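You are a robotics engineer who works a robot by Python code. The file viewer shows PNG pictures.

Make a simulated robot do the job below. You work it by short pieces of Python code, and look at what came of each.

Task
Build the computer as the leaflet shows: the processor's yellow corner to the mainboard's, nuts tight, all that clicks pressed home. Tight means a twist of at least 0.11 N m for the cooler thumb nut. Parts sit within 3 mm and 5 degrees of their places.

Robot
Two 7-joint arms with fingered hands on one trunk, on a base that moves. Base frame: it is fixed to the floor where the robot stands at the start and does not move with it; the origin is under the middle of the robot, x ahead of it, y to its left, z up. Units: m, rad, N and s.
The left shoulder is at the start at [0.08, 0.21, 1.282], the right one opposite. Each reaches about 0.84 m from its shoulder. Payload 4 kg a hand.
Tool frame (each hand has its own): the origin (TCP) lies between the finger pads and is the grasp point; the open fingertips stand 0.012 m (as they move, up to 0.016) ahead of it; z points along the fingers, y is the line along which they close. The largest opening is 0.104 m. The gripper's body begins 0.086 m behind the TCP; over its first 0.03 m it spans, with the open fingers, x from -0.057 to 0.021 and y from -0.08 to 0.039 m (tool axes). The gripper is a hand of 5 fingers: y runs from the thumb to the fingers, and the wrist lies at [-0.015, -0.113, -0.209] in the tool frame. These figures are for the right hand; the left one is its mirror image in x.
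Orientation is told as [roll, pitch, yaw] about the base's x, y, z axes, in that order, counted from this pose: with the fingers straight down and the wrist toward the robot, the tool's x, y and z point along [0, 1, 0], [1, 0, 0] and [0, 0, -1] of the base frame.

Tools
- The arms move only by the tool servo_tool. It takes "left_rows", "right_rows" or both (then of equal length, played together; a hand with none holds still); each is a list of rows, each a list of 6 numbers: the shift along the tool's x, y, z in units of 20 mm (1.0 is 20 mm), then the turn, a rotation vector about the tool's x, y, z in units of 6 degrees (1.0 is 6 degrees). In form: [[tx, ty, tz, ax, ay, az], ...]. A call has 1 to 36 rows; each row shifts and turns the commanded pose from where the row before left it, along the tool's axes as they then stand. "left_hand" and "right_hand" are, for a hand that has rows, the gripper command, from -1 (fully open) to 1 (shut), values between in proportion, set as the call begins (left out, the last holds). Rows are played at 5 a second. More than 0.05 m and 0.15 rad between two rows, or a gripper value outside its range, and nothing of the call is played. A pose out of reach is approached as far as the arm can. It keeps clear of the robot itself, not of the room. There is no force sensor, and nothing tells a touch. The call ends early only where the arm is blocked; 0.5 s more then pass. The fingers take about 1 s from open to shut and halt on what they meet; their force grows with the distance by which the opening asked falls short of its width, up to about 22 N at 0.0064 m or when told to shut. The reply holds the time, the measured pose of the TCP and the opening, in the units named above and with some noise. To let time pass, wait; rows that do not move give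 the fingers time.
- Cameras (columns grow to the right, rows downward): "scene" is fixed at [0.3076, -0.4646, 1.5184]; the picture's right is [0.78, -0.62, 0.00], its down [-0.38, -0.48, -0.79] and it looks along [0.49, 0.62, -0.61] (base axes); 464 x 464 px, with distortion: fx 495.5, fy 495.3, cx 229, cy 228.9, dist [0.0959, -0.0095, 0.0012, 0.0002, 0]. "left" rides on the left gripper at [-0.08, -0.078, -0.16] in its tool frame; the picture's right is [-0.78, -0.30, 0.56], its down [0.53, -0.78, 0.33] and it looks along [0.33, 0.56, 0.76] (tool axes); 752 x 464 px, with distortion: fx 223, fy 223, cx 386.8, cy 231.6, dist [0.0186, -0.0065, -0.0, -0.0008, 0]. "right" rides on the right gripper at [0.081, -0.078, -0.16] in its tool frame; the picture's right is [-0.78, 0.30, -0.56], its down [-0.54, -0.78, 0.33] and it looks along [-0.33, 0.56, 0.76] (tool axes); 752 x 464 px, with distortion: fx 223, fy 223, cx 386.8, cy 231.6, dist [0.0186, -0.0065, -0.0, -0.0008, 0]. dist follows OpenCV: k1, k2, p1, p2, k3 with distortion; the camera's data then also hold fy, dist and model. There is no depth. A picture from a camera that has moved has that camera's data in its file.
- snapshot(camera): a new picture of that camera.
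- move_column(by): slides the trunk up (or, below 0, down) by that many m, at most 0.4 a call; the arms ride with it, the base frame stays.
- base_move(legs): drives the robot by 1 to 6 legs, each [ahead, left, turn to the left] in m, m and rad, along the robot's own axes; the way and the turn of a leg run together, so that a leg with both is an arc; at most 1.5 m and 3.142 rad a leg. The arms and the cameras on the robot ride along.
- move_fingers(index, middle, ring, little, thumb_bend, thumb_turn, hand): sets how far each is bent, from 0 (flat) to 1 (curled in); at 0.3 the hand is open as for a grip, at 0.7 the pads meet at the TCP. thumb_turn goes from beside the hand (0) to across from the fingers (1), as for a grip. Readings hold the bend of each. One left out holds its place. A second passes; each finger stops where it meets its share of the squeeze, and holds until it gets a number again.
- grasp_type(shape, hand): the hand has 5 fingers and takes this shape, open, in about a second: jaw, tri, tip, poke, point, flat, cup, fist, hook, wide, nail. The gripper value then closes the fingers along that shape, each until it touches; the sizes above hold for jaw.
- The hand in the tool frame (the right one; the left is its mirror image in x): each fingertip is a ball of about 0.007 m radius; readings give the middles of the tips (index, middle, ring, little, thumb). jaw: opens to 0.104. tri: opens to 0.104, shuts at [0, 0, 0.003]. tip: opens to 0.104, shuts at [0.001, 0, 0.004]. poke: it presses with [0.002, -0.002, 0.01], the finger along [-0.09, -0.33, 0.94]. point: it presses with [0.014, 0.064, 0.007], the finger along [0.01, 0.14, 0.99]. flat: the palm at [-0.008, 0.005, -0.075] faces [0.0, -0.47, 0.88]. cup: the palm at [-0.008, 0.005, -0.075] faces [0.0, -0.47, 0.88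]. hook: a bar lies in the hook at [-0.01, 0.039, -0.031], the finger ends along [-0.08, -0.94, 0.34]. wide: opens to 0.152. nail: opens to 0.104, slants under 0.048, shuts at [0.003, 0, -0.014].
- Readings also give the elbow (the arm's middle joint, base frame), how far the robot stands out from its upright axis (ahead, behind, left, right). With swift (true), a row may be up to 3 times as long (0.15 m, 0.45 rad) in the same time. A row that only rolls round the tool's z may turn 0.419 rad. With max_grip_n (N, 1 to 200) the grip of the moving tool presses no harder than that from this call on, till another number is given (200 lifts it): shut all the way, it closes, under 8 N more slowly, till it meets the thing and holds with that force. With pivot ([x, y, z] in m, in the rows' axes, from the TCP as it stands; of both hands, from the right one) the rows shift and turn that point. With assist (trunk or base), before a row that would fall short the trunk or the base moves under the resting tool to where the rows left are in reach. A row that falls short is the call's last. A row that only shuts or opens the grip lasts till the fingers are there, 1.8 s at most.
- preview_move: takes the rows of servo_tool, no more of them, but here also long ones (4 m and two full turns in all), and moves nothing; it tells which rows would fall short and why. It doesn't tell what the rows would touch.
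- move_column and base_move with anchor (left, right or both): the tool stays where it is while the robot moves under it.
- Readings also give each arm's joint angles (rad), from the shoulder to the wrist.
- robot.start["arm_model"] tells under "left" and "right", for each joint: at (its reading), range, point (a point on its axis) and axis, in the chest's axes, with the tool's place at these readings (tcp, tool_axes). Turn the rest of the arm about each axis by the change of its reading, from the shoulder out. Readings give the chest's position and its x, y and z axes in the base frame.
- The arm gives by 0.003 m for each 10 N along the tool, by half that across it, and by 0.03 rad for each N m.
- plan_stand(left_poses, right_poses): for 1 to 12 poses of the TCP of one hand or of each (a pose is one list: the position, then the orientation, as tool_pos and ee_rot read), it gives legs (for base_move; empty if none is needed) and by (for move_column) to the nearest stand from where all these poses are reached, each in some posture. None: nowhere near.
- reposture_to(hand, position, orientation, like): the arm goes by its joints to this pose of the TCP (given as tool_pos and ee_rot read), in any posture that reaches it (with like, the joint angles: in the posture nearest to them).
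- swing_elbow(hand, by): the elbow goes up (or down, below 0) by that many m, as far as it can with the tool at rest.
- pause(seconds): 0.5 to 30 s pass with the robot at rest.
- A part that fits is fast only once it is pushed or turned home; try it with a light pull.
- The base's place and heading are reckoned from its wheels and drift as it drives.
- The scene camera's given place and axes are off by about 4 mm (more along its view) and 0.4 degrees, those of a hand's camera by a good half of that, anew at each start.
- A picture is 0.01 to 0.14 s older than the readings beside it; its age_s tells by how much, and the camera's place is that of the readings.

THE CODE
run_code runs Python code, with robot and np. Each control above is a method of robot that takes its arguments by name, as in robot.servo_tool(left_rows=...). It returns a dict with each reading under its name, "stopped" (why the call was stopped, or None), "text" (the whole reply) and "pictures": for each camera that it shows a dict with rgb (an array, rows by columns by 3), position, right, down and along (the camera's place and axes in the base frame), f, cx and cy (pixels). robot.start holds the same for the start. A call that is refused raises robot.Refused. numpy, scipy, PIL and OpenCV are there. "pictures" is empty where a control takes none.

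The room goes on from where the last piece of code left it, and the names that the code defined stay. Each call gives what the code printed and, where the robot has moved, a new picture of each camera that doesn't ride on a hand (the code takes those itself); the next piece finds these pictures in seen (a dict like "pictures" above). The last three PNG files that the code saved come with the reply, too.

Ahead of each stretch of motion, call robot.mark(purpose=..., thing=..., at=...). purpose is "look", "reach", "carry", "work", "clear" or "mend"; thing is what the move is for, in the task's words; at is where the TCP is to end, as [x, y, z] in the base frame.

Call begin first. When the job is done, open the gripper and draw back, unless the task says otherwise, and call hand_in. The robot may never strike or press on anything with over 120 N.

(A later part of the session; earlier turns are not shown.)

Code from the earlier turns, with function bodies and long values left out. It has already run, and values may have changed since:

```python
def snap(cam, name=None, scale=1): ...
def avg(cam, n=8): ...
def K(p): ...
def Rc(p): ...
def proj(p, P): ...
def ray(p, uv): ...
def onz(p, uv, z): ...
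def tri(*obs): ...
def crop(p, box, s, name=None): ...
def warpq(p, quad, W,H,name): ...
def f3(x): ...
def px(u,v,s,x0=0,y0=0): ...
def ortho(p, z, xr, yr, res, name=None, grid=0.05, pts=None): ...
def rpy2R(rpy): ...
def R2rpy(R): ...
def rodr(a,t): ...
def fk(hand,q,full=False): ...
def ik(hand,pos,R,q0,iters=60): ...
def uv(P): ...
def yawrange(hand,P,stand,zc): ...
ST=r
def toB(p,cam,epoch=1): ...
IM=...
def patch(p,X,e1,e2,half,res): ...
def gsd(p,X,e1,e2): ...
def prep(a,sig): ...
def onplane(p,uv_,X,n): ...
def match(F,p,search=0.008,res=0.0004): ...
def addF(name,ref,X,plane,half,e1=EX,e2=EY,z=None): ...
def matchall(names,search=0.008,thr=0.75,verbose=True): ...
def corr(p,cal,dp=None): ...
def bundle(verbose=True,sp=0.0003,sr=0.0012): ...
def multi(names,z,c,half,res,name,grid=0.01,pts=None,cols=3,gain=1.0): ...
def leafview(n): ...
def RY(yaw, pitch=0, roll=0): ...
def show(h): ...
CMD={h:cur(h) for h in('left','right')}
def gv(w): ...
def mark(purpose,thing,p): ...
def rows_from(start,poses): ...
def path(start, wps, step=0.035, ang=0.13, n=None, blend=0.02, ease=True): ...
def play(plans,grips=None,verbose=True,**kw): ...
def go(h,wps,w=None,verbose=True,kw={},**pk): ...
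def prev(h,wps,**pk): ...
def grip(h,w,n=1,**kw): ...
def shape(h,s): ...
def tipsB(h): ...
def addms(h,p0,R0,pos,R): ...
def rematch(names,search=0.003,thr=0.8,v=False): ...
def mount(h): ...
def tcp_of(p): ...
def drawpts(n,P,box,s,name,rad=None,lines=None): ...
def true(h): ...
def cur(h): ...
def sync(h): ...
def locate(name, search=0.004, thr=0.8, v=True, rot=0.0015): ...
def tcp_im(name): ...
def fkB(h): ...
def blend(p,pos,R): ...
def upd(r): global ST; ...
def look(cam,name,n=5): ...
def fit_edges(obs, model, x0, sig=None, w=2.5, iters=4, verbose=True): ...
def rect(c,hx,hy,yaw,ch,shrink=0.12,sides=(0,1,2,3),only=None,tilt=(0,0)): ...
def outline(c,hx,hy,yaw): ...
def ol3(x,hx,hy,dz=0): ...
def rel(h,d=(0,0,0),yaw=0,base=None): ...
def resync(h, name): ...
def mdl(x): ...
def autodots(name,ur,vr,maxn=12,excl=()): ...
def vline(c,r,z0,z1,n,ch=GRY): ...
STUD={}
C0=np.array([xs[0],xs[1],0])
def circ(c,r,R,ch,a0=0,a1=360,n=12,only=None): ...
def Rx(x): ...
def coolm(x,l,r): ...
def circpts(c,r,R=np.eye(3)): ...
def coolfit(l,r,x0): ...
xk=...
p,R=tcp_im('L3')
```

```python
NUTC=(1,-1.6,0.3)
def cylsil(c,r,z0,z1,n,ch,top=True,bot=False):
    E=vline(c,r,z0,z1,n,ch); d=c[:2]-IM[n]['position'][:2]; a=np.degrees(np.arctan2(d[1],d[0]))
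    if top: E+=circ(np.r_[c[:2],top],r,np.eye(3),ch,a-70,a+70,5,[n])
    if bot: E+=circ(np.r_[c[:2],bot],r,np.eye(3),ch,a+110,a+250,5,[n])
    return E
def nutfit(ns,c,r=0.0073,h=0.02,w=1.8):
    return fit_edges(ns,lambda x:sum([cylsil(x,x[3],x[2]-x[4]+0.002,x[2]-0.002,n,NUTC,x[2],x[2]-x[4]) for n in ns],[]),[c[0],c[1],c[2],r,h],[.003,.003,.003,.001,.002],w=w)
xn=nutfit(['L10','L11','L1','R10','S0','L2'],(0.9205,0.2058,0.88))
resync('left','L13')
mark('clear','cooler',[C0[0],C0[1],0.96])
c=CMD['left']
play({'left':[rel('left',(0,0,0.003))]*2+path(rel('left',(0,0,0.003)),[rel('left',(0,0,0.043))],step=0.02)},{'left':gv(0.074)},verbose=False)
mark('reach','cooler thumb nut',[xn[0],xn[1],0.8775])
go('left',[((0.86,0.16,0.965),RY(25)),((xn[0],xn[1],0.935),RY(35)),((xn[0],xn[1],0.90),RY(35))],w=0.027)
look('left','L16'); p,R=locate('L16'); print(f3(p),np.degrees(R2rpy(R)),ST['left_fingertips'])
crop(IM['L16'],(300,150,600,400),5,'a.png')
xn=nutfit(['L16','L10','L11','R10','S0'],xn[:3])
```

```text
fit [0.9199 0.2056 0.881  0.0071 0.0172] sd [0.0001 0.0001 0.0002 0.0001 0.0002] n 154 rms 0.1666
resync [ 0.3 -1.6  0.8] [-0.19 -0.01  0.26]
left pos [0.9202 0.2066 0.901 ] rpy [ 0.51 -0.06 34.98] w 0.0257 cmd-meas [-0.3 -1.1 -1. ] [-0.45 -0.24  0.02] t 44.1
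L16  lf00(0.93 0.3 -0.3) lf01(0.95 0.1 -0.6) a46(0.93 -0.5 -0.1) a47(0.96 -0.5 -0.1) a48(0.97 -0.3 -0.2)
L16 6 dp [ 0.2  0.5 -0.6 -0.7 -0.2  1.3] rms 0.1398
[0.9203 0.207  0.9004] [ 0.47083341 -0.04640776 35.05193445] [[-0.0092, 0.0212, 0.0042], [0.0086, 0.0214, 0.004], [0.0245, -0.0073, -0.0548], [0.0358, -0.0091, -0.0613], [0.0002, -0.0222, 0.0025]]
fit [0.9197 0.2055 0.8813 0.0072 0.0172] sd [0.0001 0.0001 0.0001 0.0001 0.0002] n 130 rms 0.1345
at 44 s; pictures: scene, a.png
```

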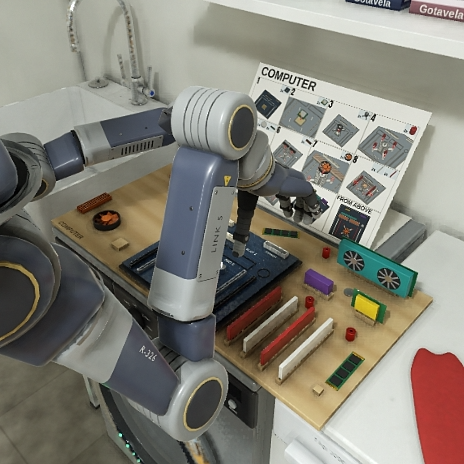

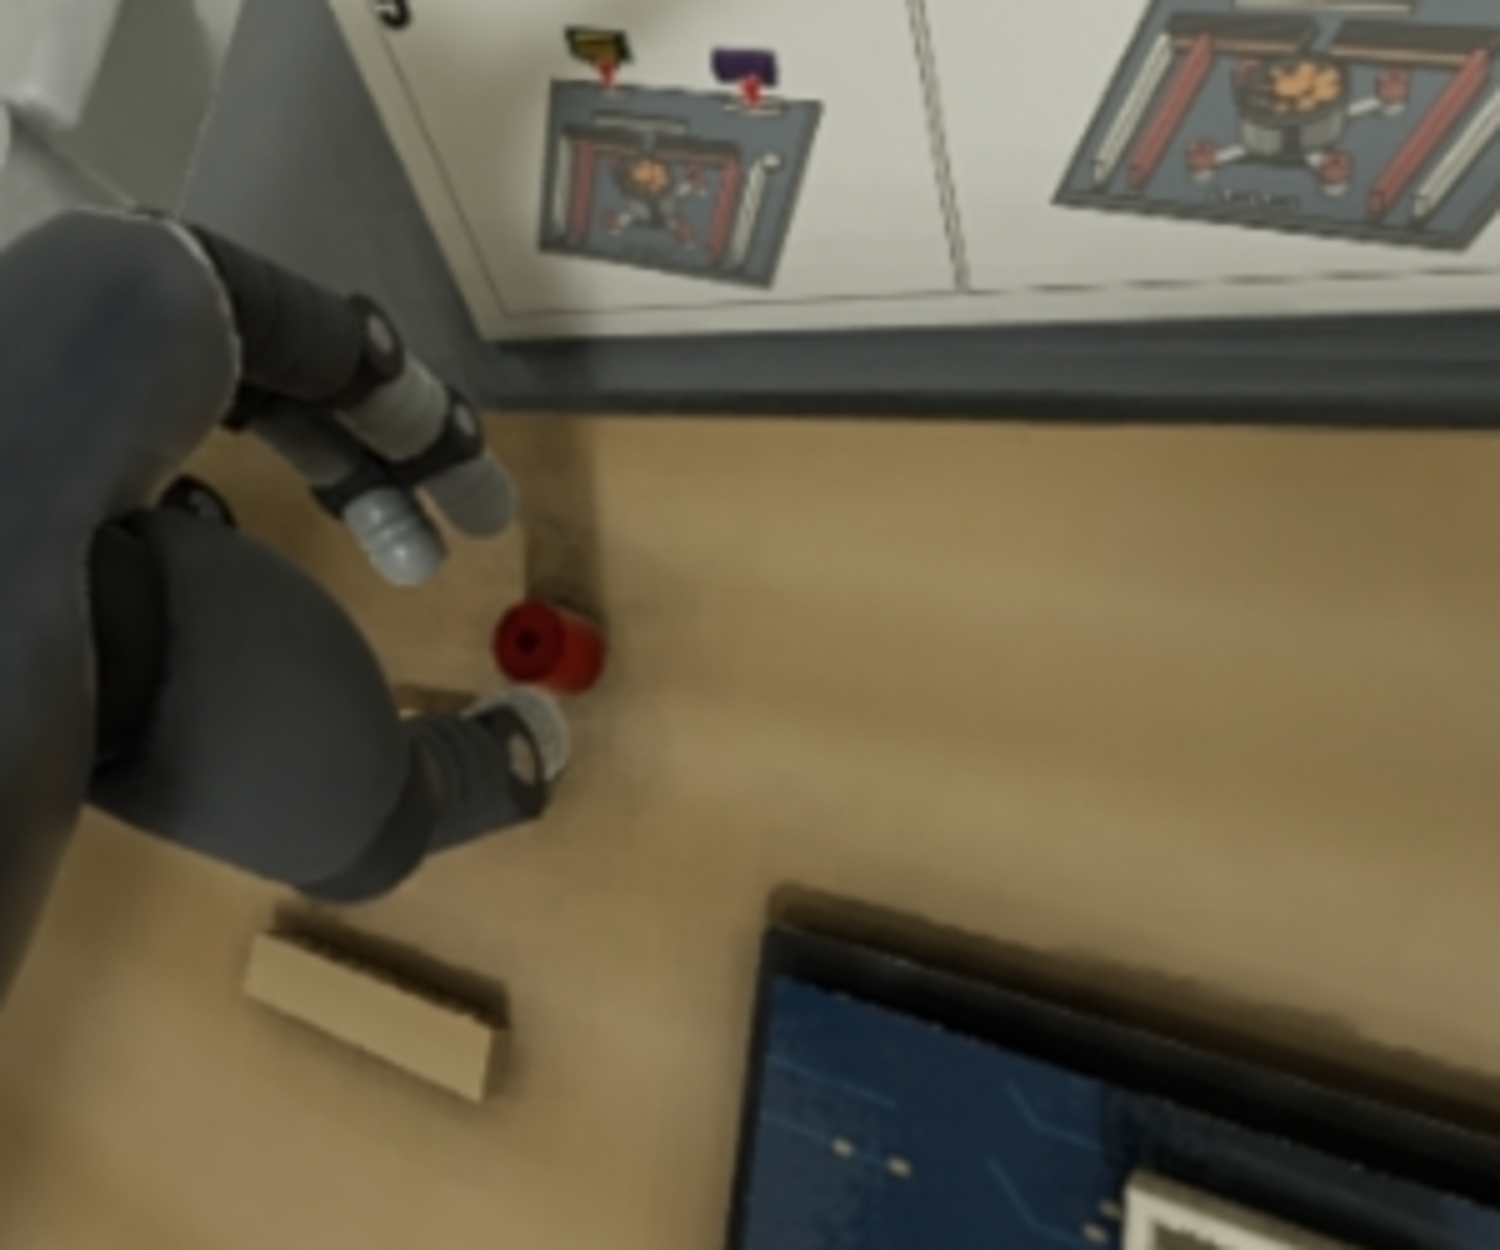

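```python
resync('left','L16')
def off(c,yaw,dy,dx=0,z=None):
    a=np.radians(yaw); p=np.array([c[0],c[1],c[2] if z is None else z],float)
    return p-dy*np.array([np.cos(a),np.sin(a),0])-dx*np.array([-np.sin(a),np.cos(a),0])
go('left',[(off(xn,35,0.0015,z=0.879),RY(35))],step=0.009)
grip('left',0.0)
print(ST['left_fingertips'])
look('left','L17'); p,R=locate('L17'); print(f3(p),np.degrees(R2rpy(R)))
im=drawpts('L17',tipsB('left')[[0,1,4]],(355,230,435,310),12,'a.png',0.007,lines=[circpts([xn[0],xn[1],xn[2]],0.0072)])
```

```text
resync [0.4 1.4 0.4] [0.41 0.23 0.05]
left pos [0.9183 0.2049 0.879 ] rpy [-3.000e-02 -1.300e-01  3.508e+01] w 0.0257 cmd-meas [ 0.2 -0.2 -0. ] [-0.05  0.12 -0.08] t 45.6
left pos [0.9184 0.2049 0.8793] rpy [-3.000e-02 -1.200e-01  3.501e+01] w 0.0063 cmd-meas [ 0.1 -0.2 -0.3] [-0.04  0.12 -0.01] t 47.1
[[-0.0081, 0.0103, 0.0041], [0.0102, 0.0101, 0.0024], [0.0252, -0.0067, -0.0598], [0.0366, -0.007, -0.0675], [-0.0009, -0.0098, 0.0018]]
L17  lf00(0.94 -0.2 0.8) a46(0.93 -0.3 0.9) a47(0.96 -0.3 0.8) a48(0.96 -0.2 0.8)
L17 6 dp [ 0.2 -0.6  0.1 -0.9 -0.2  0.7] rms 0.1483
[0.9186 0.2041 0.8793] [-0.08124497 -0.09760845 35.04832999]
at 47 s; pictures: scene, a.png
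```

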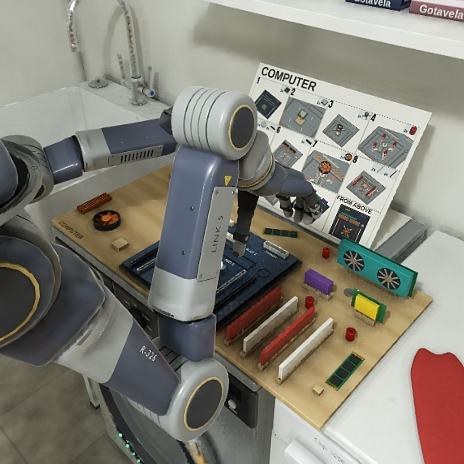

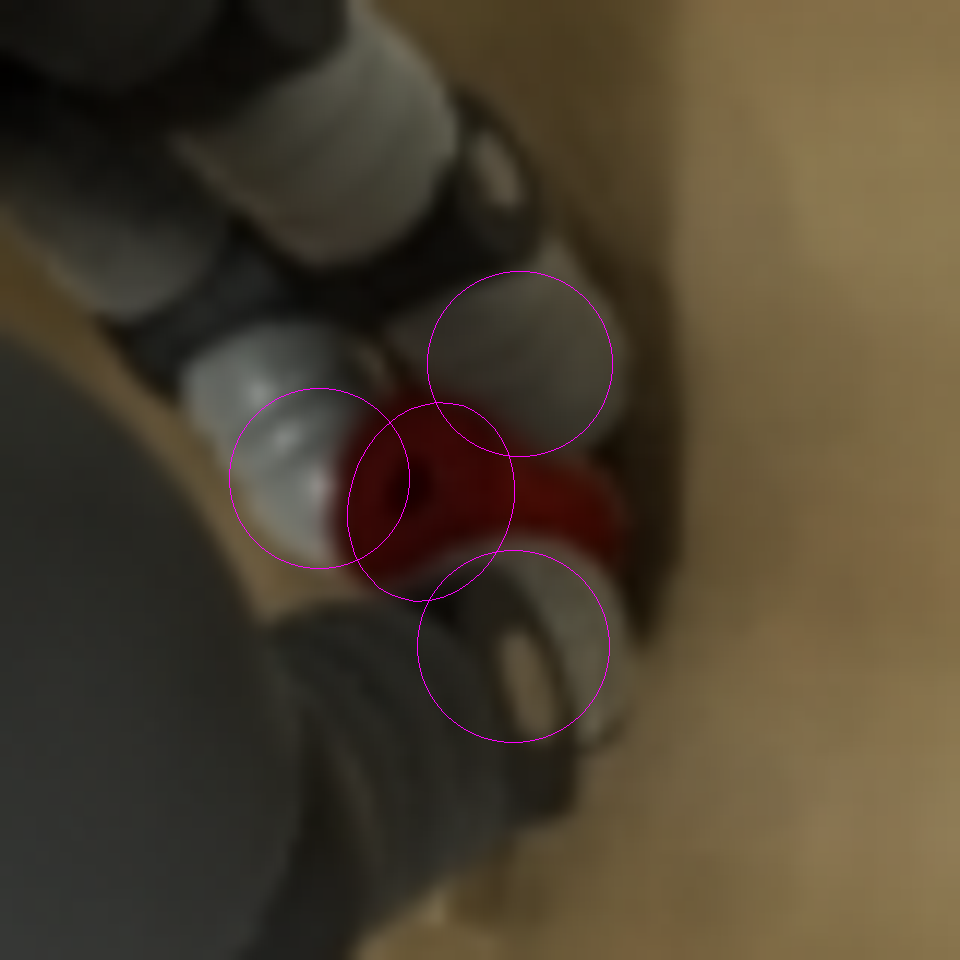

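```python
NM=nutfit(['R1','R2','R0','S0','L0'],(0.7945,-0.172,0.881),w=2.5)
NR_=nutfit(['R1','R2','R0','S0'],(0.782,-0.262,0.881),w=2.5)
NF=nutfit(['R1','R2','R0','S0','L1','L0'],(0.931,-0.114,0.881),w=2.5)
multi(['R10','S0'],0.893,(0.80,-0.205),(0.19,0.125),0.0003,'a.png',cols=2,gain=1.2,grid=0.02,pts=[NM,NR_,NF])
multi(['R0','L12'],0.893,(0.80,-0.205),(0.19,0.125),0.0003,'b.png',cols=2,gain=1.2,grid=0.02,pts=[NM,NR_,NF])
```

```text
fit [ 0.7947 -0.1714  0.8813  0.0071  0.0168] sd [0.0002 0.0001 0.0003 0.0001 0.0004] n 116 rms 0.1839
fit [ 0.7818 -0.2628  0.881   0.007   0.0173] sd [0.0002 0.0001 0.0003 0.0001 0.0005] n 96 rms 0.1443
fit [ 0.9302 -0.1151  0.8808  0.007   0.0169] sd [0.0001 0.0001 0.0002 0.0001 0.0003] n 146 rms 0.16
at 47 s; pictures: a.png, b.png
```

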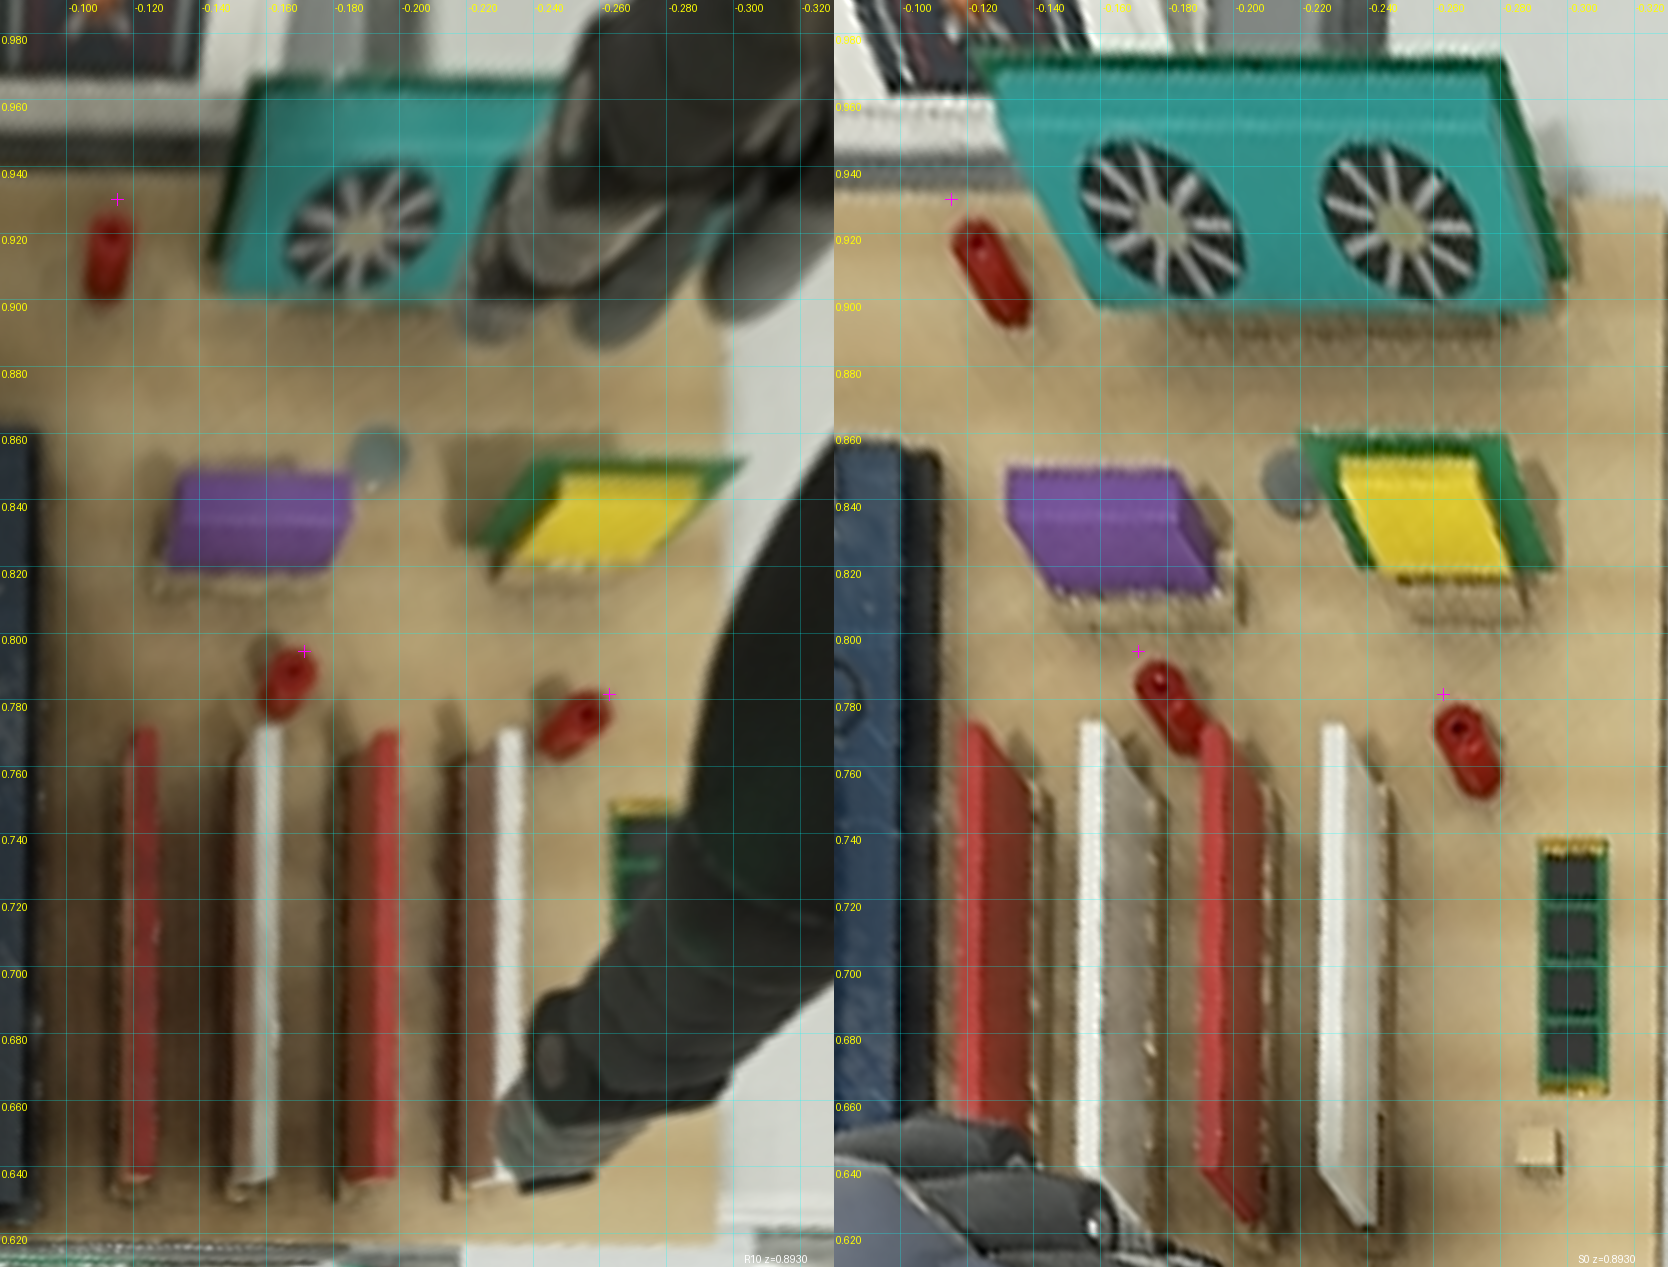

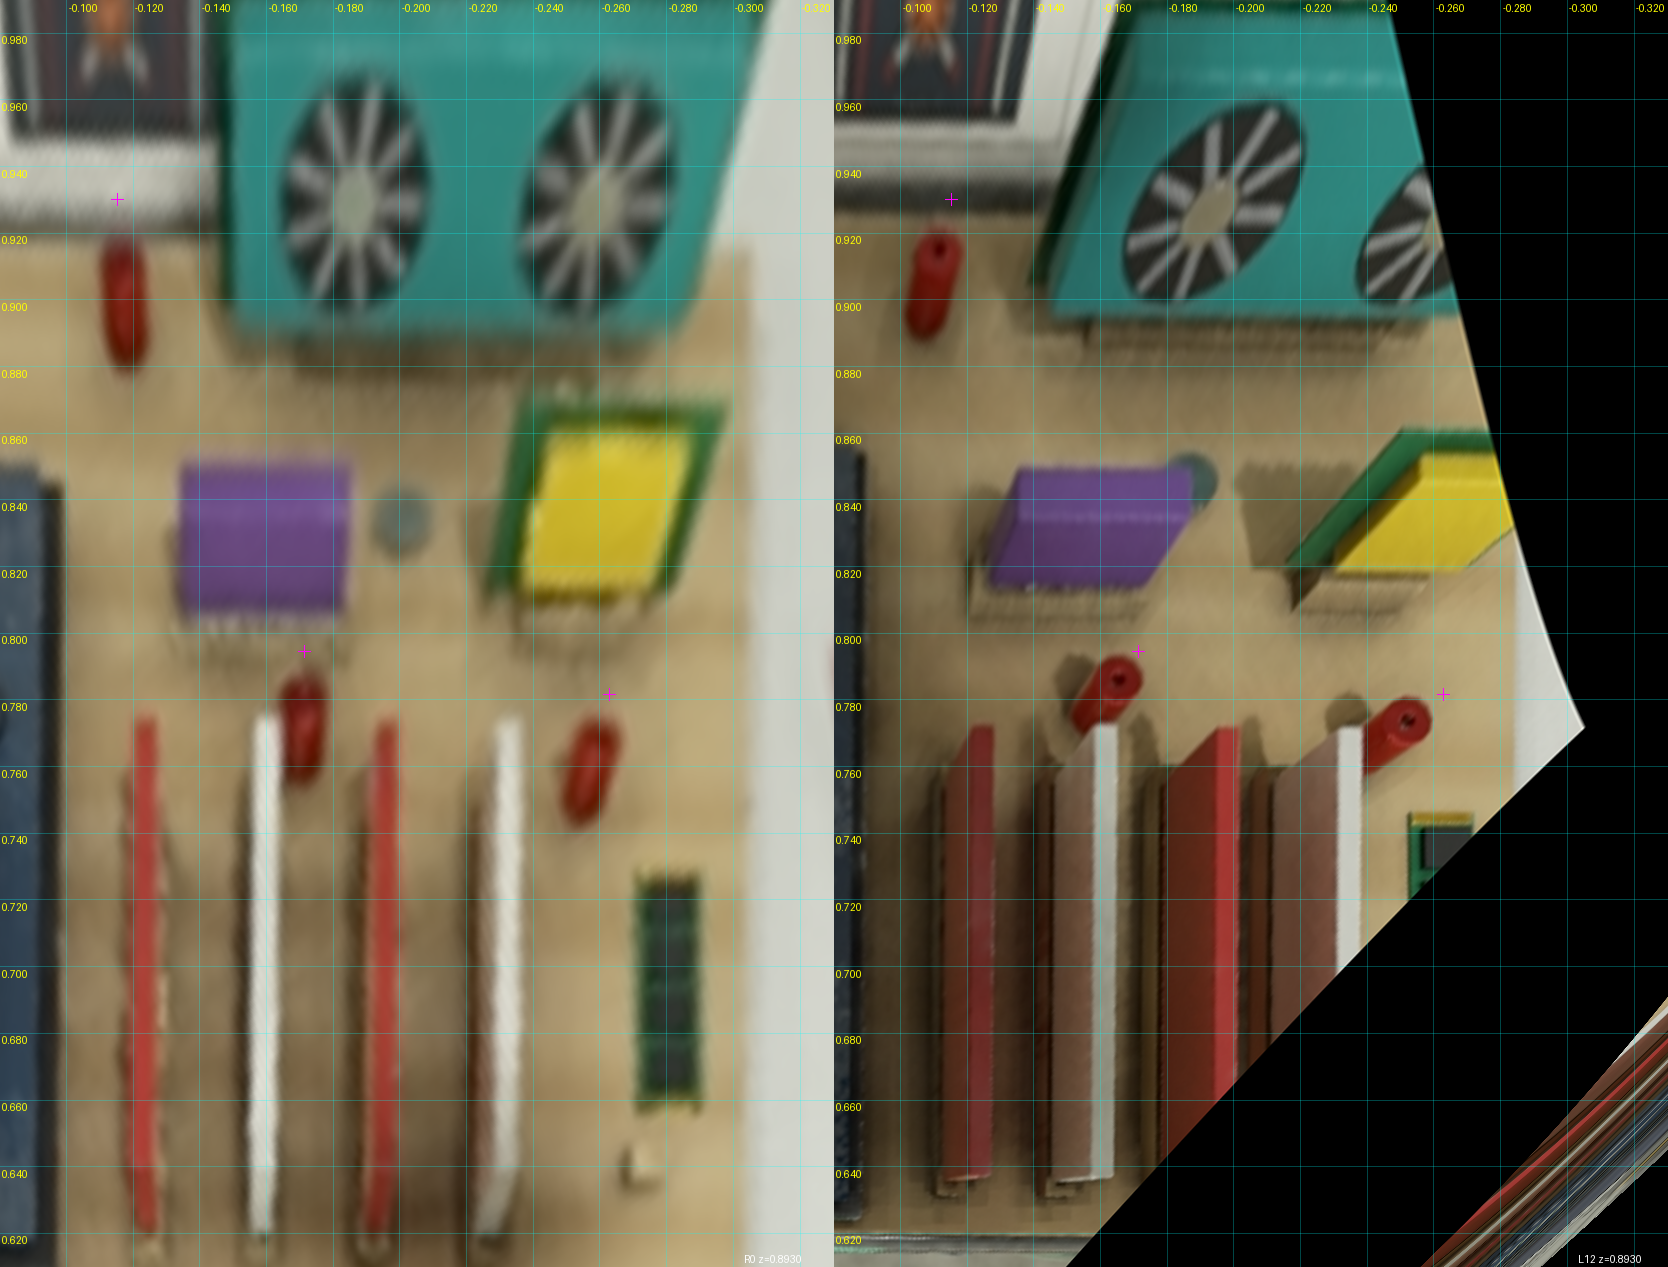

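```python
shape('right','tri')
sync('right')
mark('carry','cooler thumb nut',[STUD['NL'][0],STUD['NL'][1],0.92])
s=np.r_[STUD['NL'],0]
wl=[((0.9185,0.2046,0.92),RY(35)),((0.85,0.185,0.975),RY(50)),(off(s,92,0.002,z=0.97)+[0.01,0.02,0],RY(88)),(off(s,92,0.002,z=0.929),RY(92))]
wr=[((0.78,-0.171,1.01),RY(70)),((NM[0],NM[1],0.95),RY(95))]
pl=path(CMD['left'],wl,step=0.03,blend=0.015); pr=path(CMD['right'],wr,n=len(pl))
print(len(pl),robot.preview_move(left_rows=rows_from(CMD['left'],pl),right_rows=rows_from(CMD['right'],pr))['text'])
```

```text
right tri [0.31, 0.3, 0.93, 0.92, 0.3, 0.97] [[0.0081, 0.058, 0.0026], [-0.0084, 0.0589, 0.0045], [-0.0253, -0.0072, -0.0515], [-0.0352, -0.0097, -0.0563], [-0.0001, -0.0586, 0.0019]] 0.1022
15 every row is in reach
left fingertips at the last pose, as now bent (base frame): [[0.653, 0.175, 0.925], [0.635, 0.173, 0.925], [0.623, 0.155, 0.994], [0.611, 0.154, 0.999], [0.648, 0.155, 0.927]]
right fingertips at the last pose, as now bent (base frame): [[0.788, -0.004, 0.948], [0.805, 0.001, 0.947], [0.835, -0.06, 1.003], [0.846, -0.06, 1.007], [0.822, -0.116, 0.949]]
at 48 s; pictures: scene
```

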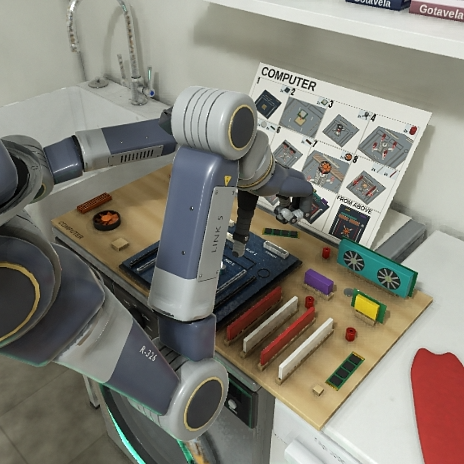

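```python
pl=path(CMD['left'],wl,step=0.03,blend=0.015,n=20); pr=path(CMD['right'],wr,n=20)
play({'left':pl,'right':pr},{'right':gv(0.027)})
print(ST['left_fingertips'],ST['left_elbow'],ST['right_elbow'])
look('left','L18'); p,R=locate('L18'); print(f3(p),np.degrees(R2rpy(R)))
look('right','R18'); p,R=locate('R18'); print(f3(p),np.degrees(R2rpy(R)))
look('scene','S18')
crop(IM['L18'],(330,200,480,340),8,'a.png'); crop(IM['R18'],(0,0,752,464),2,'b.png'); crop(IM['S18'],(130,220,230,320),10,'c.png')
```

```text
left pos [0.663  0.0734 0.9286] rpy [-0.1  -0.1  91.65] w 0.0 cmd-meas [ 0.8 -0.4  0.4] [-0.11  0.1   0.35] t 53.3
right pos [ 0.792  -0.1703  0.9506] rpy [-6.000e-02 -6.000e-02  9.501e+01] w 0.027 cmd-meas [ 2.7 -1.1 -0.6] [-0.06  0.05 -0.01] t 53.3
[[-0.0052, 0.0003, 0.0037], [0.0111, 0.0012, 0.0004], [0.0249, -0.0041, -0.0647], [0.0368, -0.0051, -0.0698], [0.001, 0.0036, -0.0013]] [0.3584, 0.0855, 1.07] [0.5553, -0.1839, 1.085]
L18  ssd2(0.96 -0.2 -0.1) slot2(0.96 -0.4 -0.3) ssd1(0.96 -0.4 -0.2) caps(0.93 0.2 0.2) d0(0.95 -0.0 -0.2) d5(0.92 -0.2 -0.1) d7(0.83 0.1 -1.0) d8(0.82 -0.2 -0.5) d9(0.93 -0.3 -0.7) d10(0.92 0.1 -0.2) d13(0.89 -0.6 -0.3) a46(0.91 -0.3 -0.1) a47(0.92 -0.5 -0.2) a48(0.88 -0.2 -0.5) a49(0.88 -0.5 0.0)
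L18 17 dp [ 0.4  0.2  0.4 -0.3  0.9  0.5] rms 0.226
[0.6633 0.0735 0.929 ] [-5.00747615e-02 -8.70334084e-02  9.16717920e+01]
R18  ssd2(0.95 -0.6 2.4) ssd1(0.93 -0.5 3.0) caps(0.97 -0.8 2.8) ssdR(0.89 2.4 1.5) lf11(0.82 0.8 3.4) lf21(0.97 1.4 3.3) d5(0.84 -1.5 2.4) d9(0.94 0.6 2.5) a48(0.94 -0.8 2.0) a49(0.83 -2.6 2.8)
R18 15 dp [ 0.  -0.8 -0.9 -0.4  1.  -2.6] rms 0.7336
[ 0.7921 -0.1714  0.9495] [ 2.89990508e-03 -4.07934821e-02  9.48645577e+01]
at 53 s; pictures: scene, a.png, b.png, c.png
```

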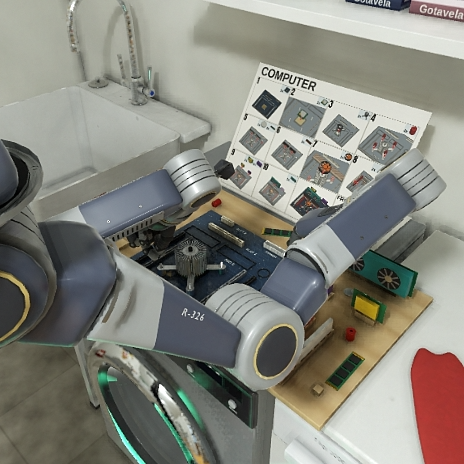

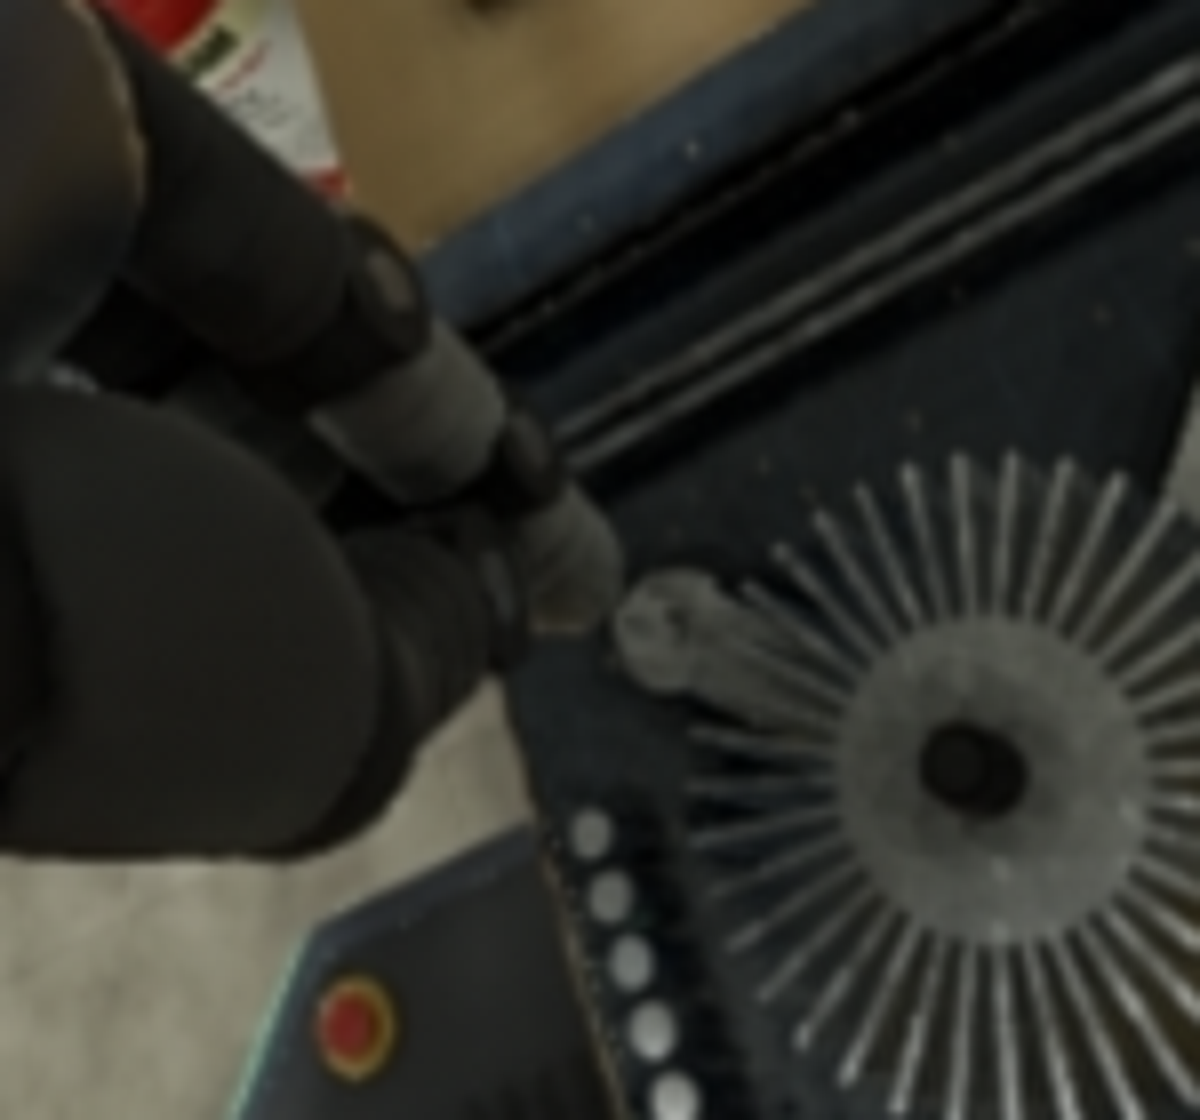

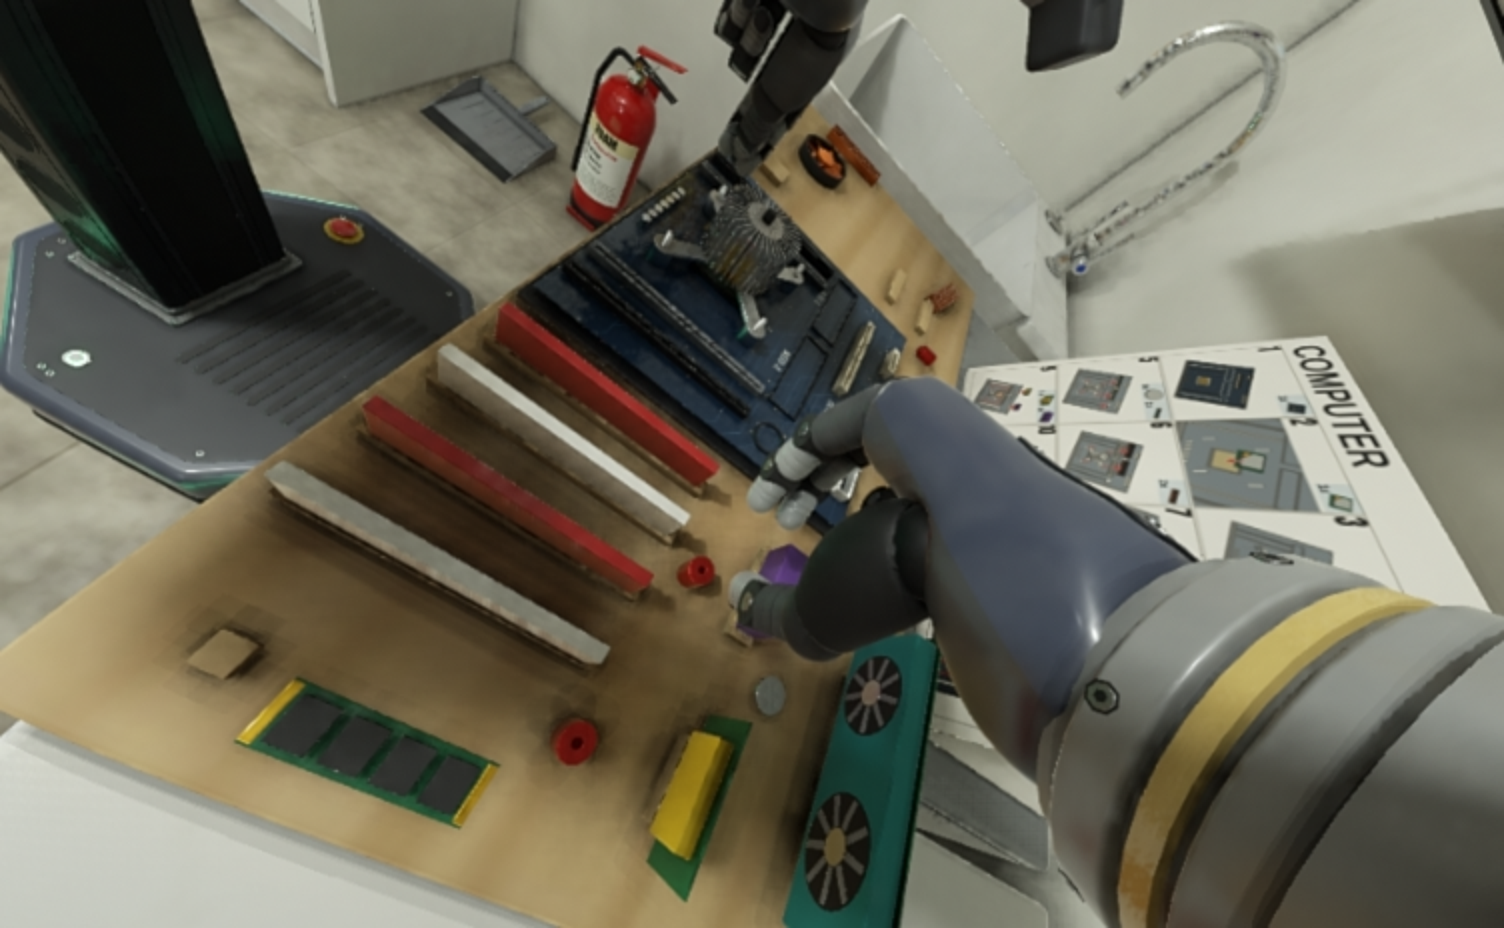

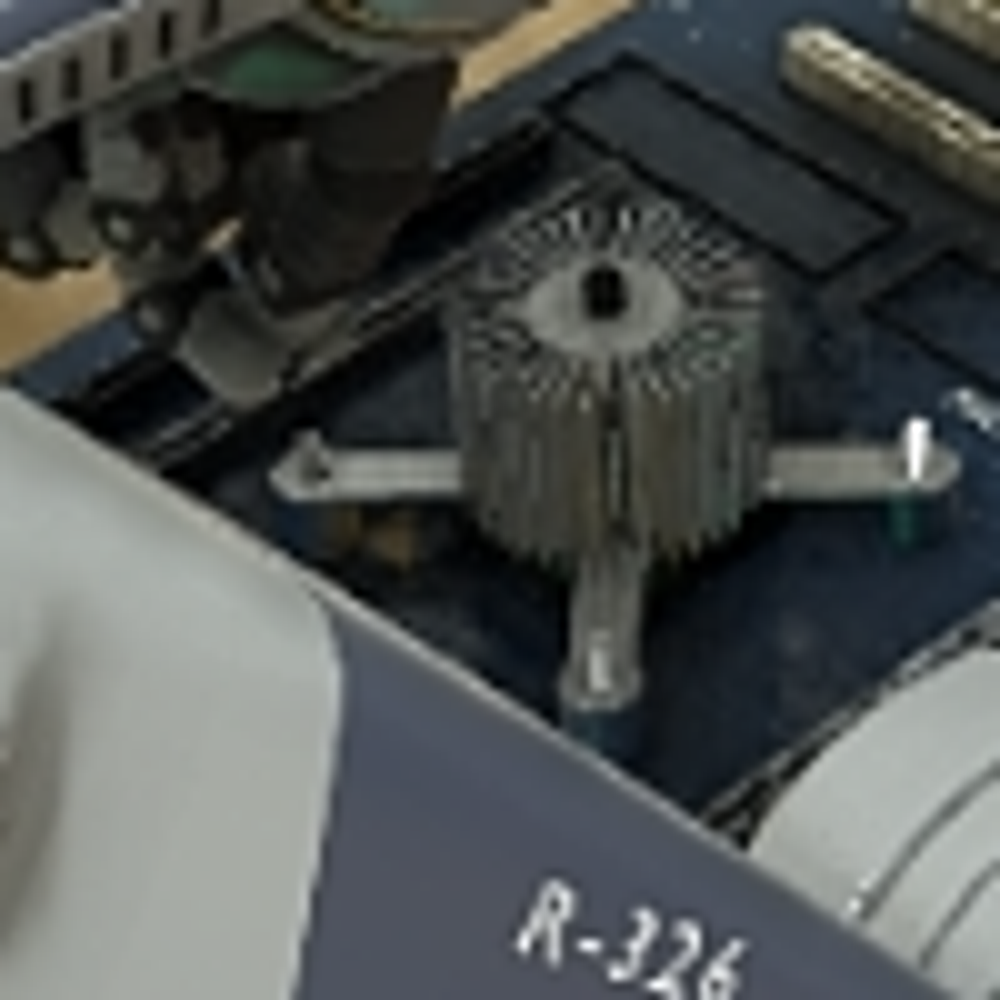

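```python
crop(IM['S18'],(200,188,236,218),28,'a.png'); crop(IM['R18'],(445,160,481,195),26,'b.png')
multi(['L18','S18','R18'],0.868,(0.92,0.205),0.04,0.00015,'c.png',cols=3,gain=1.2)
```

```text
at 53 s; pictures: a.png, b.png, c.png
```

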